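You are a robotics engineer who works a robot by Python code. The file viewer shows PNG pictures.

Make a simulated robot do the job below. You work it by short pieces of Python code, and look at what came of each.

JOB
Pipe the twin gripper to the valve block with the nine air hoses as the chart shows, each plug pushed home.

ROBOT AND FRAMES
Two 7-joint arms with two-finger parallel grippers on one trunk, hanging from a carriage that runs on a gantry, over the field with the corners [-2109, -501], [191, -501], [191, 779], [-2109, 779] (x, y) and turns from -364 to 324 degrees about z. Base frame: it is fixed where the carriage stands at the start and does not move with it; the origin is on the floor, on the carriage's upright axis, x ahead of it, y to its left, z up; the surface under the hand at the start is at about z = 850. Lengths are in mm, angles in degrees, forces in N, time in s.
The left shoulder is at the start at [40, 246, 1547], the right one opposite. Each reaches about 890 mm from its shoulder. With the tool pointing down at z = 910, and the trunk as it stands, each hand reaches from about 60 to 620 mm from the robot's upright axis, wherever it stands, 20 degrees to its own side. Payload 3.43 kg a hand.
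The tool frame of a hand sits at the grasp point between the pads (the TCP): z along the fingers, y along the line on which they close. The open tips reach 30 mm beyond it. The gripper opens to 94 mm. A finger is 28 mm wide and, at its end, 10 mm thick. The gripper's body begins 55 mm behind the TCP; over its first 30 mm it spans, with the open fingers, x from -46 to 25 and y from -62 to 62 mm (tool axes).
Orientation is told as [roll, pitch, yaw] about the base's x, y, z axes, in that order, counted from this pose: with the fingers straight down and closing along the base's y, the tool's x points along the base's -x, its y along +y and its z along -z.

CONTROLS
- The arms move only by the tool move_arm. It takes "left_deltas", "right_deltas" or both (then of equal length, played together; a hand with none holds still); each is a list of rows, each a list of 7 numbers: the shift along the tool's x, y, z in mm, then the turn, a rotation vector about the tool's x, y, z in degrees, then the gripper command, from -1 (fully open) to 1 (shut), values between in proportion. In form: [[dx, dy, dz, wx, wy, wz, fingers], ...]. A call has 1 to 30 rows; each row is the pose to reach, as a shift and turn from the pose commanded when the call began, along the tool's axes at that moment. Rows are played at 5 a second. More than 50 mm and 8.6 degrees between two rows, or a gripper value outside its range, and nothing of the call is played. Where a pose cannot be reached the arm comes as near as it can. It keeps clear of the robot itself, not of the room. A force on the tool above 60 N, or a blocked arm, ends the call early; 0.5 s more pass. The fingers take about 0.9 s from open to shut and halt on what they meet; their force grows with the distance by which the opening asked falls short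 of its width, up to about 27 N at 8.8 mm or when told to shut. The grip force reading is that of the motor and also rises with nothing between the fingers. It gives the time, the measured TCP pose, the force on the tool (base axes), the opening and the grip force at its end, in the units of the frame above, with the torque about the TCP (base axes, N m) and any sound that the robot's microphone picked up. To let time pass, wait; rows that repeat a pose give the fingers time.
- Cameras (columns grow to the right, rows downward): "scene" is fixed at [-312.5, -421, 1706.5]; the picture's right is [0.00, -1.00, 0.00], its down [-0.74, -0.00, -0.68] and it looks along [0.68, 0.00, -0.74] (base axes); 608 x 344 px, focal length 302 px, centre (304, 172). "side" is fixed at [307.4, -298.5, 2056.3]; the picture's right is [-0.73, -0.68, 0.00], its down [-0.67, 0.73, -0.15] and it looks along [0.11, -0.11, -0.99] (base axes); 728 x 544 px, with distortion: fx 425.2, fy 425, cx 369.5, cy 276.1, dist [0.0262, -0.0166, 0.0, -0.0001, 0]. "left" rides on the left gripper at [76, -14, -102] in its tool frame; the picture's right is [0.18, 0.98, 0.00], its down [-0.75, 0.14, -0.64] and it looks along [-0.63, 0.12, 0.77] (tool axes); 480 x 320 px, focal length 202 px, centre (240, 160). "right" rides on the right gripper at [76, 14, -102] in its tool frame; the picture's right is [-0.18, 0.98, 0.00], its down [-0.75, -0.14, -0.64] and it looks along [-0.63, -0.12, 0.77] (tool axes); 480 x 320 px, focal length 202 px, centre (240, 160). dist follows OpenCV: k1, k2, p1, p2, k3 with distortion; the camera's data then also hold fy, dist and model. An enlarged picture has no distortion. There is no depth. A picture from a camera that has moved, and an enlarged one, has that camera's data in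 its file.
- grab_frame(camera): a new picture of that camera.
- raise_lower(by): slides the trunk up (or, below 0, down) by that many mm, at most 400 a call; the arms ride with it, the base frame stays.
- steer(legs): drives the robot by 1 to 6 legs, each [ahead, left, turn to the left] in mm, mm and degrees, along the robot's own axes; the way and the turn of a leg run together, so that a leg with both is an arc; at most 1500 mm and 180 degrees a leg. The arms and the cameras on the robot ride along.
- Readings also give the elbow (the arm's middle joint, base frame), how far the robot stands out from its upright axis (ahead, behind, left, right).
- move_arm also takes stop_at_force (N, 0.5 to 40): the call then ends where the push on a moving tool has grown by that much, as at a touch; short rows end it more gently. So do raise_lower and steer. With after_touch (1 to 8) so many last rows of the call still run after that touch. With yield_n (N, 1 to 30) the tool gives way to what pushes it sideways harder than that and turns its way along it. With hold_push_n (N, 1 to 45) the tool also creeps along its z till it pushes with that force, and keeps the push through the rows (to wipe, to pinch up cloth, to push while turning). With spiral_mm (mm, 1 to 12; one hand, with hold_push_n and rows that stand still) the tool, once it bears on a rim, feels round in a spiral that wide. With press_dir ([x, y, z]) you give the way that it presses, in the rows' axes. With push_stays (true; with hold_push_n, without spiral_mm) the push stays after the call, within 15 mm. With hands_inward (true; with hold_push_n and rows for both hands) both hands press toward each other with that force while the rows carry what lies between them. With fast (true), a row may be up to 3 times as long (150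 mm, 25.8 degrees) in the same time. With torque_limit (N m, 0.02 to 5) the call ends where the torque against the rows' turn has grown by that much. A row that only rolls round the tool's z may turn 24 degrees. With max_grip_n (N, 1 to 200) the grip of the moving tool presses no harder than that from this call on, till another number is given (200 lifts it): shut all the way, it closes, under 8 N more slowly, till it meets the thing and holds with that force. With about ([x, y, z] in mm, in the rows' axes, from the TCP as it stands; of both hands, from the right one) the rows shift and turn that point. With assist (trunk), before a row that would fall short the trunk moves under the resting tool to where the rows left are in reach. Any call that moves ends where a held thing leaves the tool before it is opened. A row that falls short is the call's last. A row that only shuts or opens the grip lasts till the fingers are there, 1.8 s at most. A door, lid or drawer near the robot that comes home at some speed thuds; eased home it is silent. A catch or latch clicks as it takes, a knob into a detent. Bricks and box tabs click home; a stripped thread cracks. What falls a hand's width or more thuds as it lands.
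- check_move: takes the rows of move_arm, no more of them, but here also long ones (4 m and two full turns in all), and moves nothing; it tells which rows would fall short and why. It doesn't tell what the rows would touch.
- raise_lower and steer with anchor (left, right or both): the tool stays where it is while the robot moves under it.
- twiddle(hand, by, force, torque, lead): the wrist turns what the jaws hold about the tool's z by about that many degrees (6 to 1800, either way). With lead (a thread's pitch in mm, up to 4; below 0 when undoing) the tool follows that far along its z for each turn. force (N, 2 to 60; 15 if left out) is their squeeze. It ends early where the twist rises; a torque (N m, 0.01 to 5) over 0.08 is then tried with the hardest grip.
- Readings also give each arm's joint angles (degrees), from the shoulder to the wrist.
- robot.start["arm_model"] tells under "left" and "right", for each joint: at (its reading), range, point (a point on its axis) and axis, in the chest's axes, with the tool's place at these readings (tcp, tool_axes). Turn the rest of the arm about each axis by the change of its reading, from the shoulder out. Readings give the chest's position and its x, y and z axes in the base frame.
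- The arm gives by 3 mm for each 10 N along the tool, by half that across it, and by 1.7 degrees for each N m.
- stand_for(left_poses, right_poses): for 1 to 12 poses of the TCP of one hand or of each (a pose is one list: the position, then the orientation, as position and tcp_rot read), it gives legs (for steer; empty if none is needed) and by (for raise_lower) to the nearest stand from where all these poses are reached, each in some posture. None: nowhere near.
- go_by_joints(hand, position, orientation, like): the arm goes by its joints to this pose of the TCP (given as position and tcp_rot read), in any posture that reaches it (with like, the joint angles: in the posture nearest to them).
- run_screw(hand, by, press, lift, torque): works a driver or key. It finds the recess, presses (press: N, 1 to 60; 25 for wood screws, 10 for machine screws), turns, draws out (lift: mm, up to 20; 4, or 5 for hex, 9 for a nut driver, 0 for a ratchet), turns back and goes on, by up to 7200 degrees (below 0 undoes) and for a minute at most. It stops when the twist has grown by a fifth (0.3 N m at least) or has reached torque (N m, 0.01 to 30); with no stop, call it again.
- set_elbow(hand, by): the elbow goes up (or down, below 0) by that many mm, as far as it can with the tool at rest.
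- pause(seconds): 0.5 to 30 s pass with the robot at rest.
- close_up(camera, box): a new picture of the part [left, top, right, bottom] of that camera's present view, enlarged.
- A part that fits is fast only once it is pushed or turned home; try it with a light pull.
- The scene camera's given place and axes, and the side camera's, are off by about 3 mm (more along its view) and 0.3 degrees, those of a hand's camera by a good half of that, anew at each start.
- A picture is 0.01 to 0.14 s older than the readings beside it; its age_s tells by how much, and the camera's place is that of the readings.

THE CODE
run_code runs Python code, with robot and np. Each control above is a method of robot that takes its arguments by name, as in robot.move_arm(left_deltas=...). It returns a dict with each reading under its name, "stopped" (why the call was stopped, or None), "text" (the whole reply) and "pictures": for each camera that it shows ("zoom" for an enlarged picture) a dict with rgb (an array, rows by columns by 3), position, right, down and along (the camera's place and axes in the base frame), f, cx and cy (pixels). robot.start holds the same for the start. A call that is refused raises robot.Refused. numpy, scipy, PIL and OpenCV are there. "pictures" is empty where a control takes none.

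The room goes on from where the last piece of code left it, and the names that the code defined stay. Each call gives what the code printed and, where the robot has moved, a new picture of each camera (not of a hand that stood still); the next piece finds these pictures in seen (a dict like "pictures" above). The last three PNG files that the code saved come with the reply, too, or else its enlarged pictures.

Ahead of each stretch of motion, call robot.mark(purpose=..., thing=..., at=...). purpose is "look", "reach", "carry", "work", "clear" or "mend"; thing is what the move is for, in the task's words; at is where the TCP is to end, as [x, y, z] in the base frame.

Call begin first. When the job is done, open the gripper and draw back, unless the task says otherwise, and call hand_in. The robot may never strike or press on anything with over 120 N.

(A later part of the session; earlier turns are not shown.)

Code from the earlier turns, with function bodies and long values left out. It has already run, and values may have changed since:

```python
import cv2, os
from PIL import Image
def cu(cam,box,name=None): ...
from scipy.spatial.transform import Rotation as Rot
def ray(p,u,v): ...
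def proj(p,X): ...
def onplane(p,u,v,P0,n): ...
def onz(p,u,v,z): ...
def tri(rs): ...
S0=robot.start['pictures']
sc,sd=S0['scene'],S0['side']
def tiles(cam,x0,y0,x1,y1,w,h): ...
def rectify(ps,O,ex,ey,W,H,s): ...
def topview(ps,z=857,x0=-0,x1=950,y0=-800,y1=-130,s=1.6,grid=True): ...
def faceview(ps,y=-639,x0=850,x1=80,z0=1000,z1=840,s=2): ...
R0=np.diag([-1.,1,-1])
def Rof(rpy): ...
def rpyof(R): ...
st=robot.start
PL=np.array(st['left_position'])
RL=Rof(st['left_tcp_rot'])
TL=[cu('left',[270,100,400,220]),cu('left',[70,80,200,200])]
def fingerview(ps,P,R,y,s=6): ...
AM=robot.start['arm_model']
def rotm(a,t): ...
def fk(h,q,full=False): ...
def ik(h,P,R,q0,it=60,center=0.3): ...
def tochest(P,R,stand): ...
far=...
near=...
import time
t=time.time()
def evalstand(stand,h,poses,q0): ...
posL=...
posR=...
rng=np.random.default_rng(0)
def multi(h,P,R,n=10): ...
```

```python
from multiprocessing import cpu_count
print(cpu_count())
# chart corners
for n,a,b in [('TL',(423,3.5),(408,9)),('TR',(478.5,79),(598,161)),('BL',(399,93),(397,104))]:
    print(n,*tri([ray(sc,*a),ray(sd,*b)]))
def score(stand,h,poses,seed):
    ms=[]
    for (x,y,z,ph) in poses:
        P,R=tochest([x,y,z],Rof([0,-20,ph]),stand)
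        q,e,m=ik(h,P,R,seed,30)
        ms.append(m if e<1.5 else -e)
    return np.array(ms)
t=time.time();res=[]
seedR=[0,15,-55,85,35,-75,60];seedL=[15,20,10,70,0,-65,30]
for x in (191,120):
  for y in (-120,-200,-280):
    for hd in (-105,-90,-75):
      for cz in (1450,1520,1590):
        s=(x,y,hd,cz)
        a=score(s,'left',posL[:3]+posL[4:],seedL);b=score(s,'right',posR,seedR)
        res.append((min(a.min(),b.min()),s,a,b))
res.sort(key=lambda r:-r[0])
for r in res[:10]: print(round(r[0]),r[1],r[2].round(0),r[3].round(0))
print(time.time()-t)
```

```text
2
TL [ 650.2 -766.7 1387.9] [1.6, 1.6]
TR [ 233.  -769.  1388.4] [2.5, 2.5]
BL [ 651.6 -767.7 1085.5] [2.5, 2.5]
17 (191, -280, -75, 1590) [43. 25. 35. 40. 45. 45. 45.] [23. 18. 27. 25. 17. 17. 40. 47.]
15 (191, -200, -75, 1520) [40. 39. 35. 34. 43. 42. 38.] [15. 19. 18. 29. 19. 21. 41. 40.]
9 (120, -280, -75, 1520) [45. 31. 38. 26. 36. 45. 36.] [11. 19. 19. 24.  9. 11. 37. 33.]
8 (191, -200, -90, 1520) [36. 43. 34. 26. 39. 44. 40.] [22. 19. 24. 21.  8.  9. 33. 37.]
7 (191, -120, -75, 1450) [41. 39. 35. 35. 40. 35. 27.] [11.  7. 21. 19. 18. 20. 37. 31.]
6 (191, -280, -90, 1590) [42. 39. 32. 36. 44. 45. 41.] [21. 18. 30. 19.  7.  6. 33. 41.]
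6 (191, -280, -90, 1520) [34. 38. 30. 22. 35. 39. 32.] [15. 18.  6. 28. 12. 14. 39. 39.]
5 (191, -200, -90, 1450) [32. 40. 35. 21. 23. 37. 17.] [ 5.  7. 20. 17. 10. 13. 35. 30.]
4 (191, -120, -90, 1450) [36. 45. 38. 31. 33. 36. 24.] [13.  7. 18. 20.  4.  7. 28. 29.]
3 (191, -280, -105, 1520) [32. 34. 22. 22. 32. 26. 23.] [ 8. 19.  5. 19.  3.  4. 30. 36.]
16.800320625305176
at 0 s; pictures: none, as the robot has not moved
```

```python
t=time.time();res=[]
for x in (191,100,0,-100):
  for y in (-20,-120):
    for hd in (-105,-90,-75):
      for cz in (1400,1480,1548):
        s=(x,y,hd,cz)
        a=score(s,'left',posL[:3]+posL[4:],seedL);b=score(s,'left',posR,[15,30,-30,80,-30,-60,90])
        res.append((min(a.min(),b.min()),s,a,b))
res.sort(key=lambda r:-r[0])
print('all')
for r in res[:5]: print(round(r[0]),r[1],r[2].round(0),r[3].round(0))
res.sort(key=lambda r:-r[3].min())
print('near')
for r in res[:8]: print(r[1],r[3].round(0))
res.sort(key=lambda r:-r[2].min())
print('far')
for r in res[:8]: print(r[1],r[2].round(0))
for uv in [(85,200),(125,120)]:
    print(onplane(sc,*uv,[0,-110,0],[0,1,0]))
print(robot.stand_for(left_poses=[[x,y,z,0,-20,p] for x,y,z,p in posR])['text'])
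z=cu('side',[560,330,728,544],'a.png')
```

```text
all
21 (191, -120, -105, 1480) [34. 45. 35. 21. 31. 38. 27.] [38. 38. 28. 31. 34. 47. 41. 34.]
16 (191, -20, -105, 1400) [38. 43. 35. 30. 34. 30. 22.] [36. 27. 24. 20. 16. 33. 33. 28.]
15 (191, -120, -90, 1400) [35. 39. 32. 25. 31. 24. 17.] [35. 23. 19. 15. 25. 36. 28. 23.]
13 (100, -120, -90, 1400) [45. 41. 38. 31. 30. 25. 15.] [25. 24. 21. 21. 13. 19. 34. 25.]
10 (100, -120, -105, 1400) [47. 48. 38. 24. 23. 17. 10.] [22. 17. 29. 24. 21. 23. 33. 23.]
near
(0, -120, -105, 1548) [44. 44. 51. 38. 51. 58. 58. 50.]
(-100, -120, -105, 1548) [41. 46. 45. 37. 48. 57. 59. 49.]
(100, -120, -105, 1548) [47. 46. 39. 37. 49. 59. 48. 47.]
(100, -120, -105, 1480) [37. 32. 43. 31. 33. 46. 47. 37.]
(0, -120, -105, 1480) [29. 29. 37. 31. 40. 48. 47. 39.]
(0, -20, -105, 1480) [30. 38. 42. 28. 32. 40. 46. 38.]
(191, -120, -105, 1480) [38. 38. 28. 31. 34. 47. 41. 34.]
(-100, -20, -105, 1480) [28. 40. 38. 28. 34. 40. 42. 29.]
far
(191, -120, -105, 1548) [40. 31. 37. 34. 43. 42. 40.]
(191, -120, -90, 1480) [38. 46. 38. 30. 38. 40. 32.]
(191, -20, -105, 1480) [41. 29. 43. 36. 42. 42. 35.]
(191, -120, -75, 1480) [41. 26. 34. 38. 41. 36. 31.]
(191, -20, -90, 1400) [39. 41. 38. 38. 40. 34. 26.]
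(191, -20, -105, 1400) [38. 43. 35. 30. 34. 30. 22.]
(191, -120, -105, 1480) [34. 45. 35. 21. 31. 38. 27.]
(191, -120, -75, 1400) [39. 43. 35. 30. 35. 27. 19.]
[ -53.9 -110.  1364.2]
[ 105.4 -110.  1382. ]
legs: [[0.0, -497.4, 0.0]]
by: -100.0
at 0 s; pictures: scene, side, a.png
```

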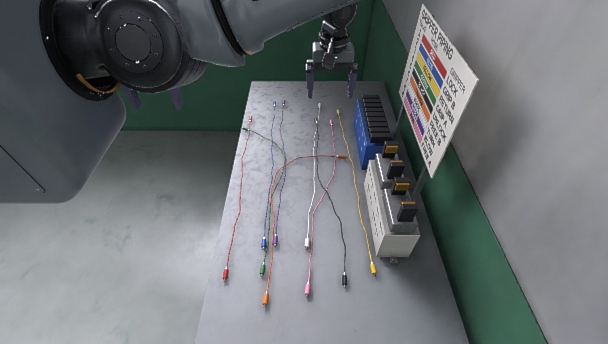

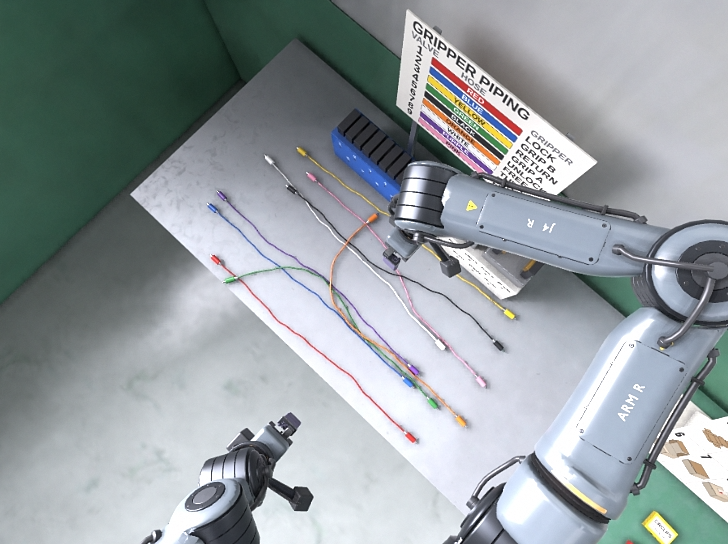

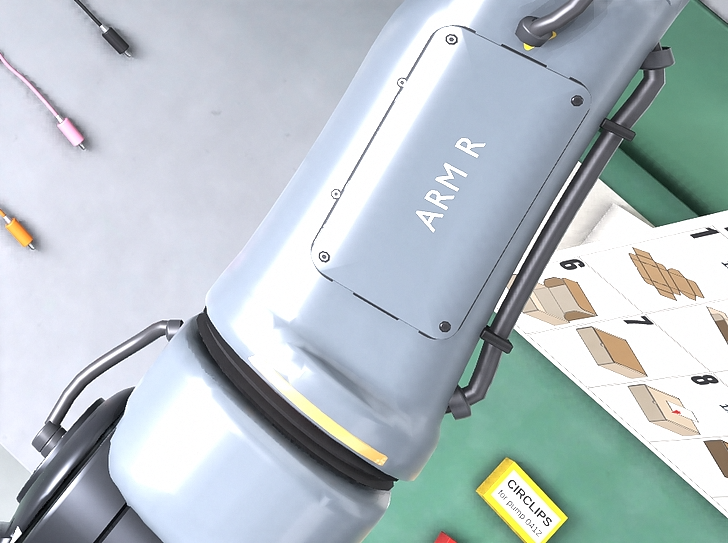

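```python
portx={'1':734,'2':678,'3':622,'4':566,'5':510,'6':706,'7':650,'8':594,'9':538,'GRIP A':374,'FREE A':318,'GRIP B':262,'FREE B':206,'BLOW':150,'LOCK':346,'UNLOCK':290,'TURN':234,'RETURN':178}
lower={'6','7','8','9','LOCK','UNLOCK','TURN','RETURN'}
chart={'red':('1','LOCK'),'blue':('2','GRIP B'),'yellow':('3','RETURN'),'green':('4','GRIP A'),'black':('5','UNLOCK'),'orange':('6','FREE B'),'white':('7','TURN'),'purple':('8','BLOW'),'pink':('9','FREE A')}
seq=[(c,1) for c in ['yellow','black','red','pink','white','orange','green','purple','blue']]+[(c,0) for c in ['orange','pink','black','white','purple','green','yellow','blue','red']]
def simpath(stand,verbose=True):
    q=np.array([15,30,-30,80,-30,-60,90.]);prev=None;out=[]
    for c,e in seq:
        x,y,ph=(near if e else far)[c]; ph=ph-360 if e else ph
        pn=chart[c][e];pz=912 if pn in lower else 964
        way=[(x,y,960,ph),(x,y,885,ph),(x,y,980,ph),(portx[pn],-570,pz+20,-90),(portx[pn],-605,pz,-90),(portx[pn],-570,1010,-90)]
        ms=[]
        for w in way:
            w=np.array(w,float)
            n=1 if prev is None else max(1,int(max(np.linalg.norm((w-prev)[:3])/120,abs(w[3]-prev[3])/25)))
            for k in range(1,n+1):
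                ww=w if prev is None else prev+(w-prev)*k/n
                P,R=tochest(ww[:3],Rof([0,-20,ww[3]]),stand)
                q,er,m=ik('left',P,R,q,40 if prev is None else 16)
                ms.append(m if er<2 else -er)
            prev=w
            if w[2]==885: qp=q.copy()
            if w[1]==-605: qi=q.copy()
        out.append(min(ms))
        if verbose: print(c,e,round(min(ms)),qp.round(0),qi.round(0))
    return np.array(out)
for s in [(190,-130,-105,1490),(190,-150,-100,1490),(190,-170,-105,1520),(190,-130,-100,1460),(190,-200,-100,1548)]:
    print(s,simpath(s,False).round(0))
_=simpath((190,-150,-100,1490))
```

```text
(190, -130, -105, 1490) [23. 16. 22. 17. 20. 26. 24. 21. 22. 19. 15. 12. 13. 12. -2. 13. 15. 10.]
(190, -150, -100, 1490) [22. 16. 23. 17. 18. 24. 24. 22. 22. 19. 16. 12. 14. 13.  2. 13. 15. 12.]
(190, -170, -105, 1520) [ 26.  24.  24.  27.  27.  26.  24.  22.  24.  23.  28.  26.  20.  21.
 -58.  21.  20.   8.]
(190, -130, -100, 1460) [20.  8. 21. 11.  2. 19. 21. -8. 20.  0.  6.  7. 13.  7.  5.  8. 10.  5.]
(190, -200, -100, 1548) [ 25.  25.  29.  25.  31.  22.  29.  26.  30.  30.  33.  30.  28.  27.
 -26.  29.  25.  10.]
yellow 1 22 [ 42.   5. -70.  48. -48. -25.  29.] [ 17.  17. -53.  83. -18. -71.  81.]
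black 1 16 [ 27.   3. -55.  61. -47. -44.  16.] [  6.  27. -39.  94. -22. -66.  74.]
red 1 23 [  15.   11. -103.   93.   -7.  -61.   32.] [ -1.  30. -29.  96. -25. -63.  70.]
pink 1 17 [ 21.   4. -66.  73. -43. -49.  21.] [ -1.  25. -24. 103. -35. -73.  74.]
white 1 18 [ 13.  26. -61.  93. -45. -46.  23.] [ 11.  22. -46.  89. -18. -69.  75.]
orange 1 24 [ 16.   2. -80.  79. -29. -55.  26.] [  8.  16. -41.  96.  -7. -79.  59.]
green 1 24 [  9.  16. -78.  94. -24. -57.  21.] [ -7.  25. -13. 105. -39. -69.  70.]
purple 1 22 [  3.  30. -69. 104. -25. -53.  18.] [ 14.  11. -48.  90.  -8. -80.  66.]
blue 1 22 [  4.  30. -78. 105. -16. -55.  18.] [  2.  20. -32. 101. -19. -77.  64.]
orange 0 19 [-20.  21.  14.  93. -36. -49.  37.] [-14.  37.  21.  74. -49. -35.  45.]
pink 0 16 [-12.  22.  28.  75. -16. -69.  91.] [-15.  27.   8.  93. -40. -52.  51.]
black 0 12 [-20.  17.  37.  82. -17. -68.  88.] [-14.  20.  16. 103. -52. -62.  55.]
white 0 14 [-10.  29.  43.  58. -22. -56.  73.] [-13.  26.  26.  82. -49. -46.  39.]
purple 0 13 [-25.  18.  64.  69. -28. -53.  67.] [-14.  22.  21.  88. -45. -51.  40.]
green 0 2 [-26. -18.  69.  99.   7. -74.  86.] [-13.  18.  26.  99. -57. -60.  48.]
yellow 0 13 [  1.  30.  30.  54. -13. -63.  81.] [-13.  22.  31.  93. -61. -55.  47.]
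blue 0 15 [-27.  14.  68.  71. -30. -52.  66.] [-14.  32.  30.  86. -61. -45.  50.]
red 0 12 [-38.  -9.  69.  92. -30. -48.  65.] [-15.  40.  28.  78. -59. -36.  50.]
at 0 s; pictures: none, as the robot has not moved
```

```python
robot.mark(purpose="reach",thing="yellow hose, gripper-side plug",at=[77,-624,885])
r=robot.raise_lower(by=-55)
d=np.array([186.3,-146.6]);a=np.radians(50)
v=np.array([[np.cos(a),-np.sin(a)],[np.sin(a),np.cos(a)]])@d/(np.sin(a)/a)
r=robot.steer(legs=[[float(v[0]),float(v[1]),-100]])
print(r['text'])
LAST=r
```

```text
clock: 5.9
left_position: [83.7, -447.6, 1236.9]
left_tcp_rot: [0.0, 0.0, -98.8]
left_contact_force: [0.1, -0.2, 0.5]
left_wrist_torque: [0.0, 0.01, 0.01]
left_opening: 93.8
left_gripper_force: 0.0
left_joint angles: [127.8, -7.6, -119.8, 116.3, -43.3, 19.8, -147.9]
left_elbow: [312.2, -480.1, 1684.4]
right_position: [-353.8, -445.6, 1226.4]
right_tcp_rot: [0.1, -0.1, -98.8]
right_contact_force: [-0.1, 0.5, 0.7]
right_wrist_torque: [0.01, 0.03, -0.01]
right_opening: 93.9
right_gripper_force: 0.0
right_joint angles: [-25.2, 108.3, 11.8, 111.5, -70.5, 10.2, 119.2]
right_elbow: [-388.4, -173.0, 1583.2]
trunk travel left (down, up): [-645.0, 136.0]
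robot x, y, heading: [188.8, -145.2, -98.6]
stands out: [431.0, 94.0, 311.0, 644.0]
chest position: [185.9, -145.5, 1491.4]
chest axes: [[-0.152, -0.9884, 0.0001], [0.9884, -0.152, 0.0001], [-0.0001, 0.0001, 1.0]]
cut short: leg 1
at 6 s; pictures: scene, right, left, side
```

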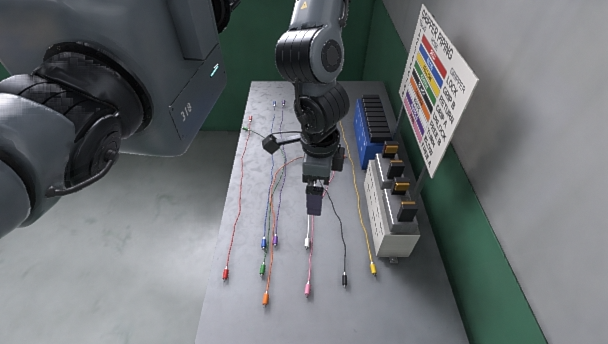

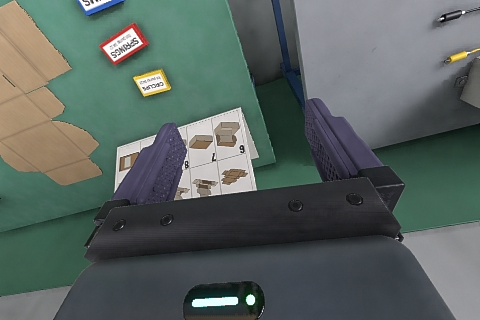

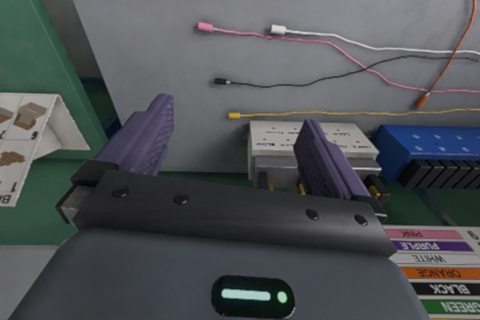

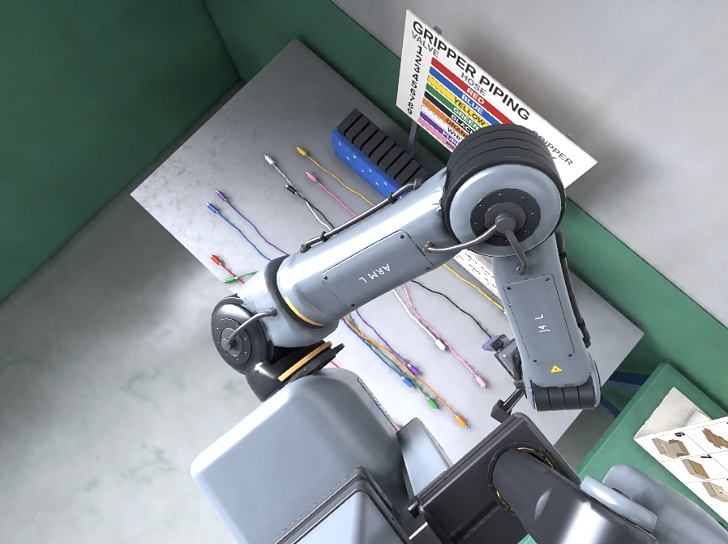

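```python
def pose(r): return np.array(r['left_position']),Rof(r['left_tcp_rot'])
P,R=pose(LAST)
p=seen['left']
print(R.T@(p['position']-P), (R.T@np.array([p['right'],p['down'],p['along']]).T).round(4).tolist())
p=S0['left'];print(RL.T@(p['position']-PL),(RL.T@np.array([p['right'],p['down'],p['along']]).T).round(4).tolist())
TS1=tiles('scene',255,100,350,225,104,60)
img=rectify(TS1,P+R@np.array([120,50,-200]),-R[:,0],R[:,2],220*3,250*3,3)
for x in range(-100,121,20): cv2.line(img,((120-x)*3,0),((120-x)*3,750),(255,255,0) if x else (255,0,0),1)
for z in range(-200,50,20): cv2.line(img,(0,(z+200)*3),(660,(z+200)*3),(255,255,0) if z else (255,0,0),1)
img2=rectify(TS1,P+R@np.array([120,-15,-200]),-R[:,0],R[:,2],220*3,250*3,3)
for x in range(-100,121,20): cv2.line(img2,((120-x)*3,0),((120-x)*3,750),(255,255,0) if x else (255,0,0),1)
for z in range(-200,50,20): cv2.line(img2,(0,(z+200)*3),(660,(z+200)*3),(255,255,0) if z else (255,0,0),1)
Image.fromarray(np.hstack([img,img2])).save('a.png')
TL1=tiles('left',185,10,480,190,80,54)
VIEWS=[(P,R,TL1)]
Image.fromarray(np.vstack([faceview(TL1,z0=1040),topview(TL1,x0=-50,x1=720,y0=-680,y1=-400,s=2)])).save('b.png')
```

```text
[  74.6  -15.2 -102.8] [[0.1845, -0.7536, -0.6309], [0.9828, 0.1415, 0.1184], [0.0, -0.6419, 0.7668]]
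[  76.7  -15.7 -103.2] [[0.1851, -0.7522, -0.6324], [0.9827, 0.1401, 0.1209], [-0.0024, -0.6438, 0.7652]]
at 6 s; pictures: a.png, b.png
```

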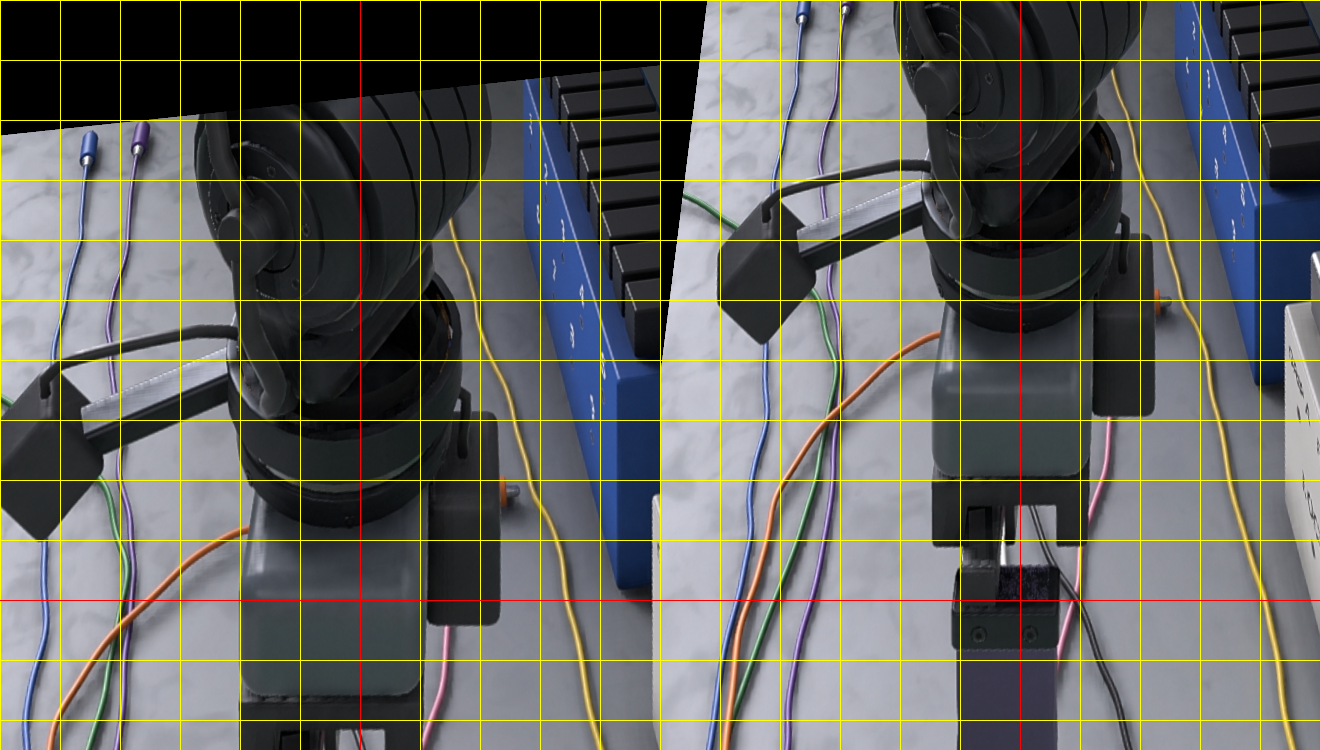

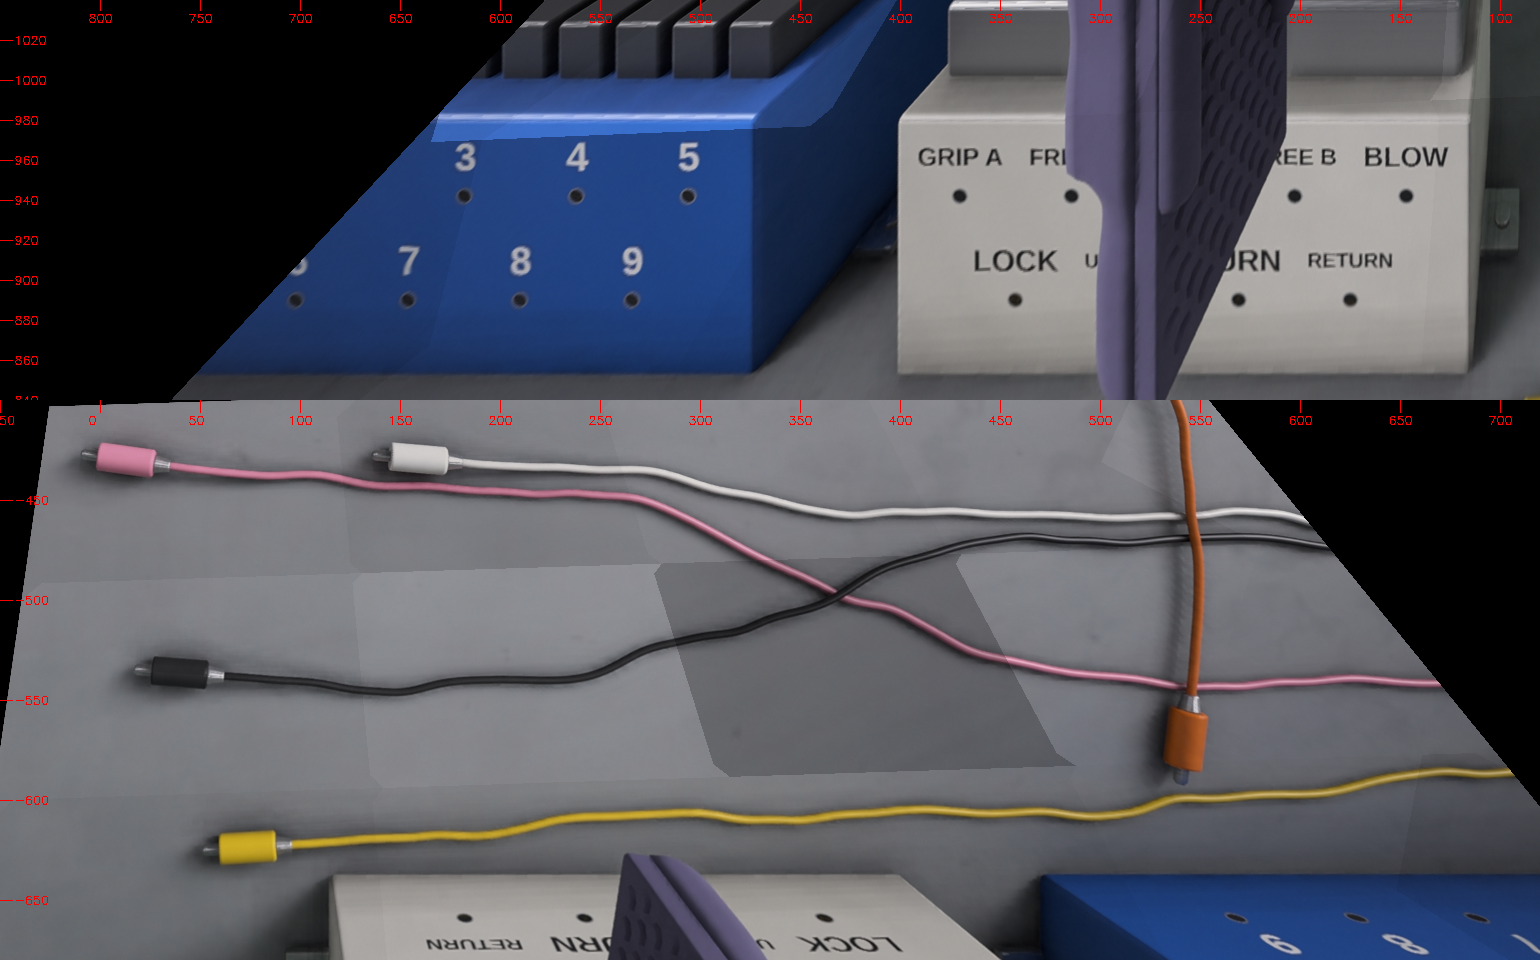

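```python
def chest(r): return np.array(r['chest position']),np.array(r['chest axes']).T
def ikb(P,R,q0,r=None):
    c,A=chest(r or LAST);return ik('left',A.T@(np.array(P)-c),A.T@R,q0,60)
def fkb(q,r=None):
    c,A=chest(r or LAST);p,Rr,pts,_=fk('left',q,True);return c+A@p,A@Rr,c+pts@A.T
q0=np.array(LAST['left_joint angles'])
print(fkb(q0)[0])
for tgt,rp in [((70,-560,1060),(0,-3,-177)),((60,-520,1100),(0,-3,-170))]:
  for seed in ([30,5,-65,60,-40,-35,25],[60,0,-100,70,-50,-10,10]):
    q,e,m=ikb(tgt,Rof(rp),seed);print(q,e,m)
    for s in np.linspace(0,1,7):
        p,Rr,pts=fkb(q0+(q-q0)*s);print('  ',p,Rr[:,2].round(2),'wr',pts[5],'el',pts[3])
```

```text
[  81.5 -448.8 1236.2]
[  76.4    2.4 -102.5   80.7  -71.8  -11.3   89.5] 2.84123298911083e-13 12.176884418182269
   [  81.5 -448.8 1236.2] [-0. -0. -1.] wr [  81.7 -448.6 1426.2] el [ 310.9 -480.4 1682.8]
   [  49.  -467.3 1223.4] [-0.1 -0.  -1. ] wr [  65.9 -467.  1412.7] el [ 315.7 -507.9 1642.3]
   [  27.3 -489.5 1206.4] [-0.1 -0.  -1. ] wr [  55.7 -487.7 1394.2] el [ 321.6 -529.2 1598. ]
   [  17.9 -513.4 1182.4] [-0.2 -0.  -1. ] wr [  51.6 -509.5 1369.4] el [ 328.6 -543.8 1551. ]
   [  21.9 -535.7 1149.9] [-0.2 -0.  -1. ] wr [  54.  -530.4 1337.1] el [ 336.8 -551.4 1502.4]
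   [  39.3 -552.6 1108.6] [-0.1 -0.  -1. ] wr [  63.5 -547.9 1297. ] el [ 346.3 -551.7 1453.3]
   [  70. -560. 1060.] [-0.1 -0.  -1. ] wr [  80.  -559.5 1249.7] el [ 356.9 -544.8 1404.8]
[  76.4    2.4 -102.6   80.8  -71.8  -11.3   89.5] 2.651943435762939e-13 12.192216410032273
   [  81.5 -448.8 1236.2] [-0. -0. -1.] wr [  81.7 -448.6 1426.2] el [ 310.9 -480.4 1682.8]
   [  49.  -467.3 1223.4] [-0.1 -0.  -1. ] wr [  65.9 -467.  1412.7] el [ 315.7 -507.9 1642.3]
   [  27.3 -489.5 1206.4] [-0.1 -0.  -1. ] wr [  55.7 -487.7 1394.2] el [ 321.6 -529.2 1598. ]
   [  18.  -513.4 1182.4] [-0.2 -0.  -1. ] wr [  51.6 -509.5 1369.4] el [ 328.6 -543.8 1551.1]
   [  21.9 -535.7 1149.9] [-0.2 -0.  -1. ] wr [  54.1 -530.4 1337.1] el [ 336.8 -551.4 1502.5]
   [  39.4 -552.6 1108.6] [-0.1 -0.  -1. ] wr [  63.5 -547.9 1297. ] el [ 346.3 -551.7 1453.4]
   [  70. -560. 1060.] [-0.1 -0.  -1. ] wr [  80.  -559.5 1249.7] el [ 356.9 -544.8 1404.9]
[  83.6    0.5 -105.4   91.1  -71.8   -7.7  109. ] 6.941741563710392e-14 12.218413128312662
   [  81.5 -448.8 1236.2] [-0. -0. -1.] wr [  81.7 -448.6 1426.2] el [ 310.9 -480.4 1682.8]
   [  59.7 -461.  1222.7] [-0.1 -0.  -1. ] wr [  71.1 -460.4 1412.3] el [ 314.5 -504.3 1648.1]
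   [  44.4 -474.7 1206.6] [-0.1 -0.  -1. ] wr [  63.6 -473.1 1395.6] el [ 318.9 -523.6 1610.6]
   [  36.4 -488.9 1186.8] [-0.1 -0.  -1. ] wr [  59.5 -486.2 1375.4] el [ 324.1 -538.1 1570.9]
   [  36.2 -502.4 1162.6] [-0.1 -0.  -1. ] wr [  59.1 -498.8 1351.1] el [ 330.2 -547.5 1529.7]
   [  44.1 -513.4 1133.5] [-0.1 -0.  -1. ] wr [  62.5 -509.9 1322.6] el [ 337.2 -551.7 1487.6]
   [  60. -520. 1100.] [-0.1 -0.  -1. ] wr [  69.8 -518.3 1289.7] el [ 345.  -550.4 1445.4]
[  83.6    0.5 -105.5   91.2  -71.8   -7.7  109. ] 3.0223959894549735e-13 12.246706197945713
   [  81.5 -448.8 1236.2] [-0. -0. -1.] wr [  81.7 -448.6 1426.2] el [ 310.9 -480.4 1682.8]
   [  59.7 -461.  1222.7] [-0.1 -0.  -1. ] wr [  71.1 -460.4 1412.3] el [ 314.5 -504.3 1648.1]
   [  44.4 -474.7 1206.6] [-0.1 -0.  -1. ] wr [  63.6 -473.1 1395.6] el [ 318.9 -523.6 1610.7]
   [  36.4 -489.  1186.8] [-0.1 -0.  -1. ] wr [  59.5 -486.2 1375.4] el [ 324.1 -538.1 1571. ]
   [  36.2 -502.4 1162.5] [-0.1 -0.  -1. ] wr [  59.1 -498.8 1351.1] el [ 330.2 -547.5 1529.8]
   [  44.1 -513.4 1133.5] [-0.1 -0.  -1. ] wr [  62.5 -509.9 1322.6] el [ 337.1 -551.7 1487.7]
   [  60. -520. 1100.] [-0.1 -0.  -1. ] wr [  69.8 -518.3 1289.7] el [ 345.  -550.4 1445.6]
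at 6 s; pictures: none, as the robot has not moved
```

```python
robot.mark(purpose="reach",thing="yellow hose, gripper-side plug",at=[76,-624,884])
q,e,m=ikb((72,-590,1030),Rof([0,-3,-177]),[30,5,-65,60,-40,-35,25]);print(q,m)
r=robot.go_by_joints(hand='left',position=[72,-590,1030],orientation=[0,-3,-177],like=[60,3,-90,70,-60,-20,60])
print(r['text']);LAST=r
```

```text
[ 69.9   1.8 -97.3  69.9 -72.5 -15.5  78.2] 11.502877835105934
clock: 11.0
left_position: [72.1, -589.9, 1030.2]
left_tcp_rot: [-0.1, -3.3, -177.2]
left_contact_force: [0.6, -0.5, 0.5]
left_wrist_torque: [0.0, -0.01, 0.03]
left_opening: 93.8
left_gripper_force: 0.1
left_joint angles: [70.9, 1.6, -98.8, 70.0, -71.3, -14.0, 78.7]
left_elbow: [354.7, -537.3, 1376.4]
right_position: [-354.0, -445.5, 1226.4]
right_tcp_rot: [0.1, -0.1, -98.8]
right_contact_force: [0.1, 0.0, -0.4]
right_wrist_torque: [-0.03, 0.01, 0.01]
right_opening: 93.9
right_gripper_force: 0.1
right_joint angles: [-25.0, 108.4, 11.8, 111.5, -70.7, 10.3, 119.2]
right_elbow: [-388.0, -173.7, 1581.3]
trunk travel left (down, up): [-645.0, 136.0]
robot x, y, heading: [188.8, -145.3, -98.7]
stands out: [532.0, 94.0, 307.0, 644.0]
chest position: [186.9, -145.2, 1491.3]
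chest axes: [[-0.1523, -0.9883, 0.0], [0.9883, -0.1523, 0.0], [0.0, -0.0001, 1.0]]
at 11 s; pictures: scene, left, side
```

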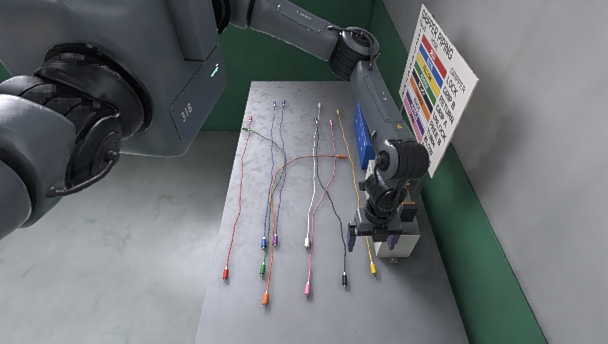

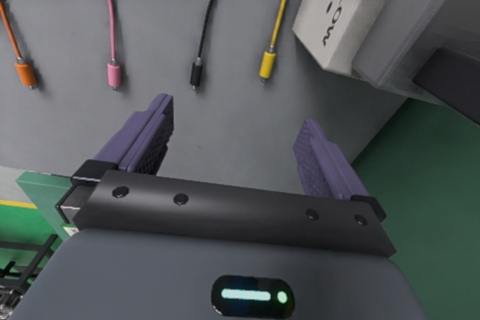

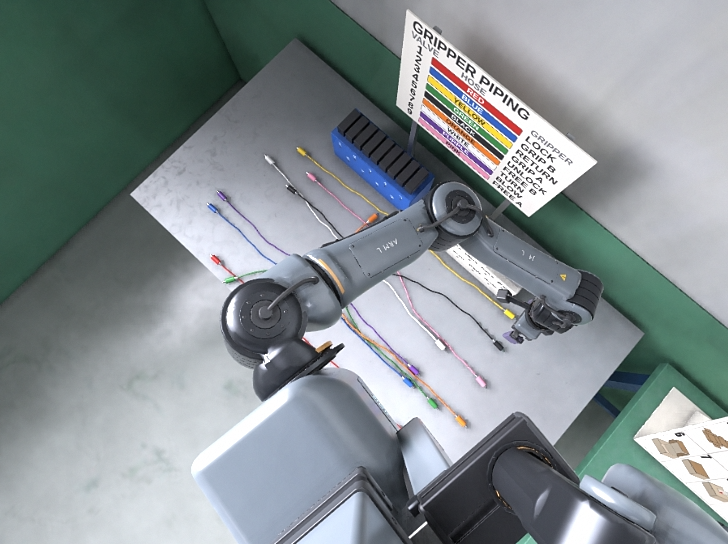

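```python
P,R=pose(LAST)
p=seen['left']
def rel(p,P,R): 
    return R.T@(p['position']-P), np.degrees(Rot.from_matrix((R.T@np.array([p['right'],p['down'],p['along']]).T)@CAMR0.T).as_rotvec()).round(2).tolist()
CAMR0=np.array([[0.1843,-0.7546,-0.6298],[0.9829,0.1415,0.1181],[0.0,-0.6407,0.7678]])
print(rel(p,P,R))
for i in range(3):
    g=robot.grab_frame(camera='left');print(g['pictures']['left']['position'],g.get('left_position'),g.keys() if i==0 else '')
TL2=tiles('left',0,10,380,100,80,54)
VIEWS.append((P,R,TL2))
kw=dict(x0=-50,x1=130,y0=-660,y1=-280,s=3,z=859)
T0b=[cu('side',[x,y,x+120,y+90]) for x,y in [(440,280),(430,350),(400,390)]]
Image.fromarray(np.hstack([topview(TL2,**kw),topview(TL1,**kw),topview(T0b,**kw)])).save('a.png')
z=cu('left',[230,35,310,89],'b.png')
```

```text
(array([  75.4,  -13.4, -102. ]), [-0.08, -0.01, -0.1])
[ 152.5 -572.7 1127.7] None dict_keys(['stopped', 'text', 'taken', 'pictures'])
[ 152.5 -572.7 1127.7] None 
[ 152.5 -572.7 1127.7] None
at 11 s; pictures: a.png, b.png
```

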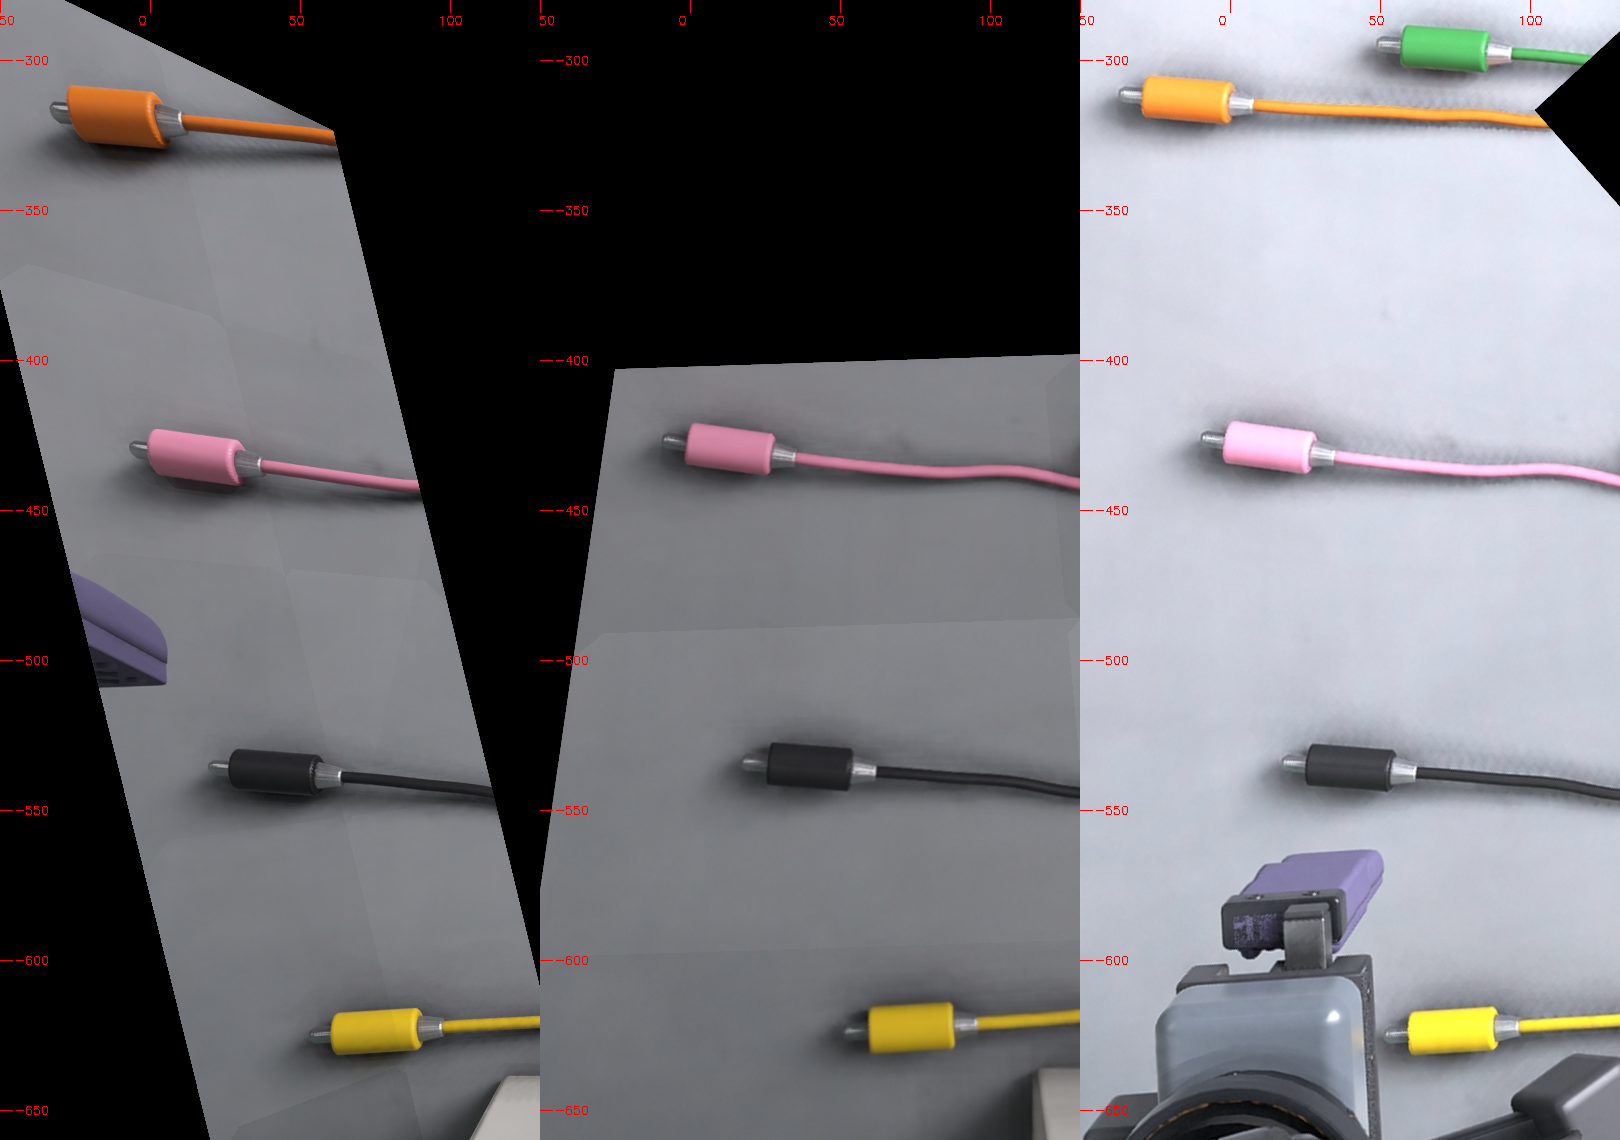

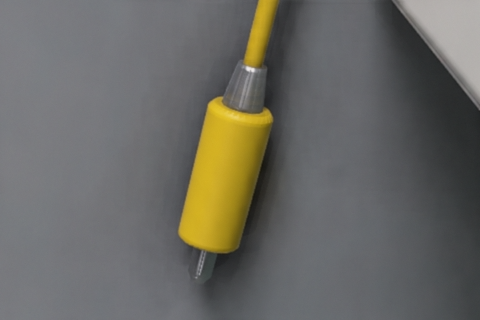

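```python
from scipy.interpolate import PchipInterpolator
CMD=[np.array([72.,-590,1030]),Rof([0,-3,-177])]
GRIP=-1.0
LOG=[]
def gw(w): return float(np.clip(1-2*w/94,-1,1))
def mkrows(poses):
    P0,Rc=CMD
    return [[*map(float,Rc.T@(P-P0)),*map(float,np.degrees(Rot.from_matrix(Rc.T@R).as_rotvec())),float(g)] for P,R,g in poses]
def path(way,vmax=38,wmax=7.0,ease=(1,1),nmin=2):
    # way: list of (pos, rpy, grip); smooth path from CMD, eased at both ends
    e0=rpyof(CMD[1]);pts=[np.r_[CMD[0],e0,GRIP]]
    for P,e,g in way:
        e=np.array(e,float);e[2]=pts[-1][5]+((e[2]-pts[-1][5]+180)%360-180)
        pts.append(np.r_[P,e,g])
    pts=np.array(pts)
    cost=lambda d:np.maximum(np.linalg.norm(d[:,:3],axis=1)/vmax,np.linalg.norm(d[:,3:6],axis=1)/wmax)
    s=np.r_[0,np.cumsum(np.maximum(cost(np.diff(pts,axis=0)),0.3))]
    f=PchipInterpolator(s,pts) ; ss=np.linspace(0,s[-1],400);D=f(ss)
    L=np.r_[0,np.cumsum(cost(np.diff(D,axis=0))+1e-6)]
    # speed profile
    v=np.ones(400)
    if ease[0]: v=np.minimum(v,np.sqrt(0.04+L/1.2))
    if ease[1]: v=np.minimum(v,np.sqrt(0.02+(L[-1]-L)/1.8))
    T=np.r_[0,np.cumsum(np.diff(L)/((v[1:]+v[:-1])/2))]
    n=max(nmin,int(np.ceil(T[-1])))
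    X=f(np.interp(np.linspace(0,T[-1],n+1)[1:],T,ss))
    return [(x[:3],Rof(x[3:6]),float(np.clip(x[6],-1,1))) for x in X]
def brief(r):
    P,R=pose(r)
    print('t',r['clock'],'stop',r['stopped'],'P',P,'rot',r['left_tcp_rot'],'dP',P-CMD[0],'F',r['left_contact_force'],'T',r['left_wrist_torque'],'open',r['left_opening'],r['left_gripper_force'],'q',np.round(r['left_joint angles']).astype(int).tolist())
    std=('clock','left_','right_','trunk','robot x','stands out','chest')
    for l in r['text'].split('\n'):
        if l and not l.startswith(std): print('   |',l)
def play(poses,check=False,quiet=False,**kw):
    global LAST,GRIP
    for i in range(0,len(poses),30):
        ch=poses[i:i+30];rows=mkrows(ch)
        if check:
            c=robot.check_move(left_deltas=rows)
            if check=='show': print(c['text']);return c
            if not okcheck(c): print('CHECK:',c['text']);return None
        r=robot.move_arm(left_deltas=rows,**kw);LAST=r
        if r['stopped'] or kw.get('hold_push_n') or kw.get('yield_n'):
            CMD[0],CMD[1]=pose(r)
        else:
            CMD[0],CMD[1]=ch[-1][0].copy(),ch[-1][1].copy()
        GRIP=ch[-1][2]
        cp=r['pictures'].get('left')
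        LOG.append((CMD[0].copy(),CMD[1].copy(),*pose(r),None if cp is None else {k:v for k,v in cp.items() if k!='rgb'}))
        if not quiet: brief(r)
        if r['stopped']: break
    return r
ps=path([((73.5,-620,960),(0,0,-177),gw(28)),((74,-623.5,905),(0,0,-177),gw(26))])
print(len(ps))
c=play(ps,check='show');print({k:v for k,v in c.items() if k!='pictures'})
```

```text
6
every row is in reach
{'stopped': None, 'text': 'every row is in reach', 'every row is in reach': ''}
at 11 s; pictures: scene, side
```

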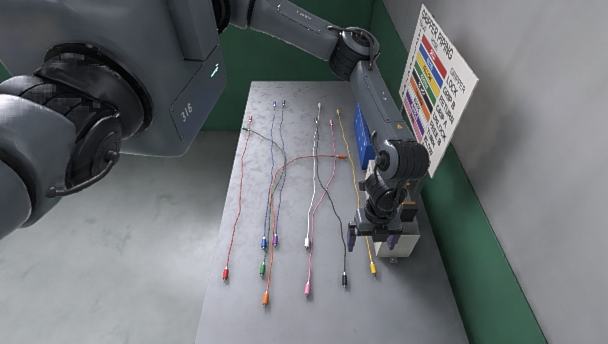

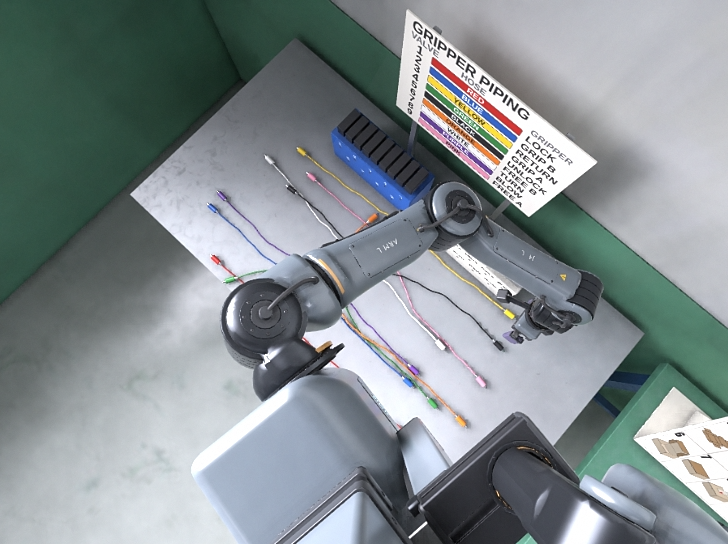

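```python
def okcheck(c): return c['text'].startswith('every row is in reach')
for n,a,b in [('jaw1',(400+ (348-243)*0,0),None)]: pass
ps=path([((73.5,-618,975),(0,0,-177),gw(28)),((74,-623.5,918),(0,0,-177),gw(26))],vmax=30)
r=play(ps)
z=cu('scene',[340,170,440,290],'a.png')
z=cu('side',[470,230,600,350],'b.png')
z=cu('left',[180,40,320,160],'c.png')
```

```text
t 12.9 stop None P [  74.  -623.2  919.9] rot [0.1, 0.0, -177.1] dP [0.  0.3 1.9] F [-0.4, -0.4, 0.6] T [-0.01, -0.04, 0.02] open 25.6 0.0 q [61, -13, -108, 32, -61, -6, 60]
   | left joints allow a turn about the tool's z of: [260.0, -200.0]
at 13 s; pictures: scene, left, side, a.png, b.png, c.png
```

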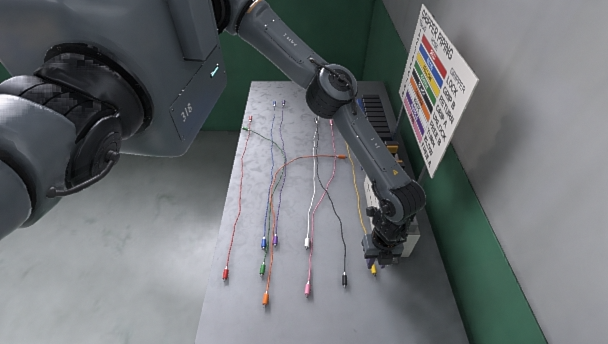

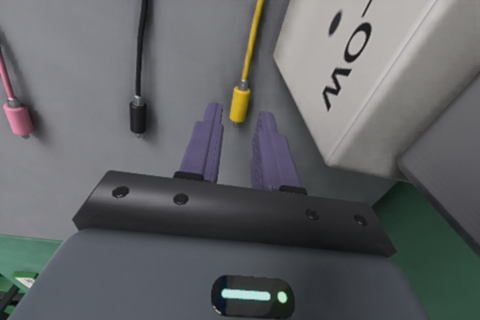

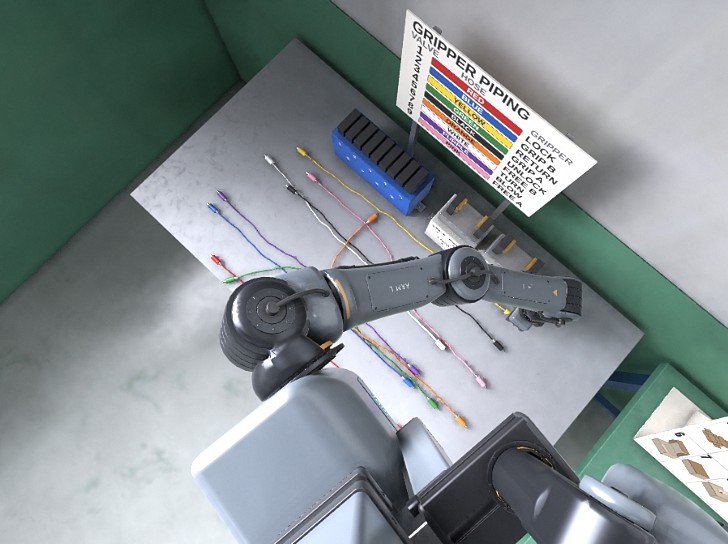

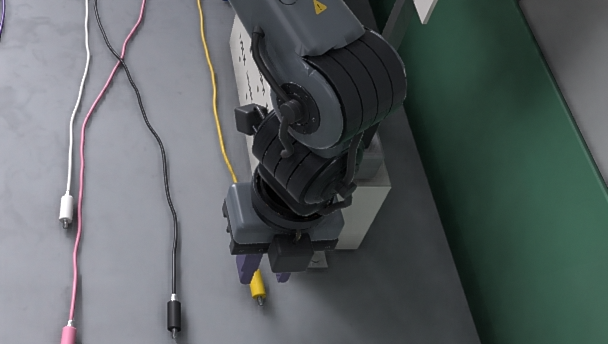

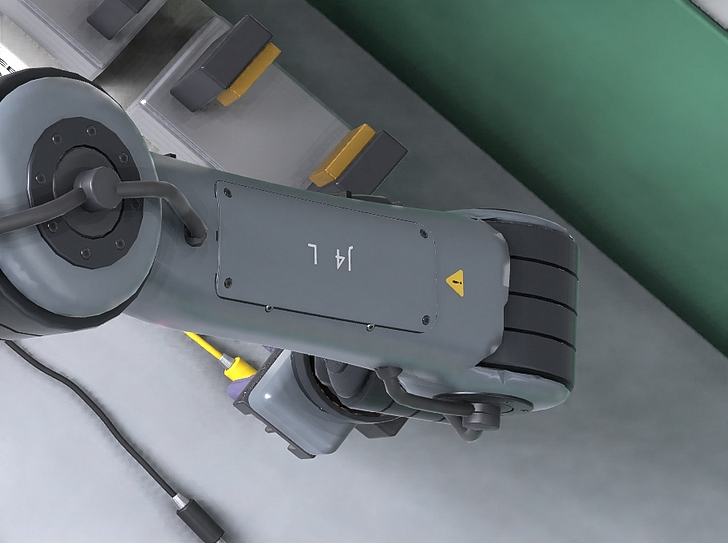

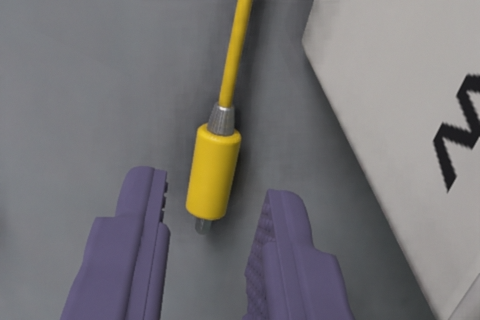

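```python
P,R=pose(LAST);print(rel(seen['left'],P,R),rel(seen['left'],*CMD))
TL3=[cu('left',[200,80,280,134]),cu('left',[100,85,180,139])]
VIEWS.append((P,R,TL3))
kw=dict(x0=40,x1=110,y0=-645,y1=-600,s=8,z=860,grid=False)
def grid10(img,x0,y1,s):
    H,W=img.shape[:2]
    for x in range(int(np.ceil(x0/10)*10),int(x0+W/s),10):
        cv2.line(img,(int((x-x0)*s),0),(int((x-x0)*s),H),(255,255,255),1);cv2.putText(img,str(x),(int((x-x0)*s)+2,12),0,0.4,(255,0,0),1)
    for y in range(int(np.floor(y1/10)*10),int(y1-H/s),-10):
        cv2.line(img,(0,int((y1-y)*s)),(W,int((y1-y)*s)),(255,255,255),1);cv2.putText(img,str(y),(2,int((y1-y)*s)-2),0,0.4,(255,0,0),1)
    return img
Image.fromarray(np.vstack([grid10(topview(t,**kw),40,-600,8) for t in (TL3,TL2,TL1)])).save('a.png')
play([(CMD[0]+[0,0,-k*10],CMD[1],GRIP) for k in (1,2,3,4)],check='show')
c,A=chest(LAST);print(fkb(LAST['left_joint angles'])[2])
```

```text
(array([  76.9,  -13.1, -103.2]), [-0.09, -0.11, 0.13]) (array([  76.9,  -13.5, -105.1]), [-0.19, -0.11, 0.23])
every row is in reach
[[ 352.  -211.1 1491.3]
 [ 424.1 -222.2 1491.3]
 [ 388.  -304.5 1443.7]
 [ 276.5 -481.5 1327.7]
 [  78.9 -630.9 1187.3]
 [  74.2 -623.8 1109.6]
 [  74.2 -623.9 1054.6]]
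at 13 s; pictures: scene, side, a.png
```

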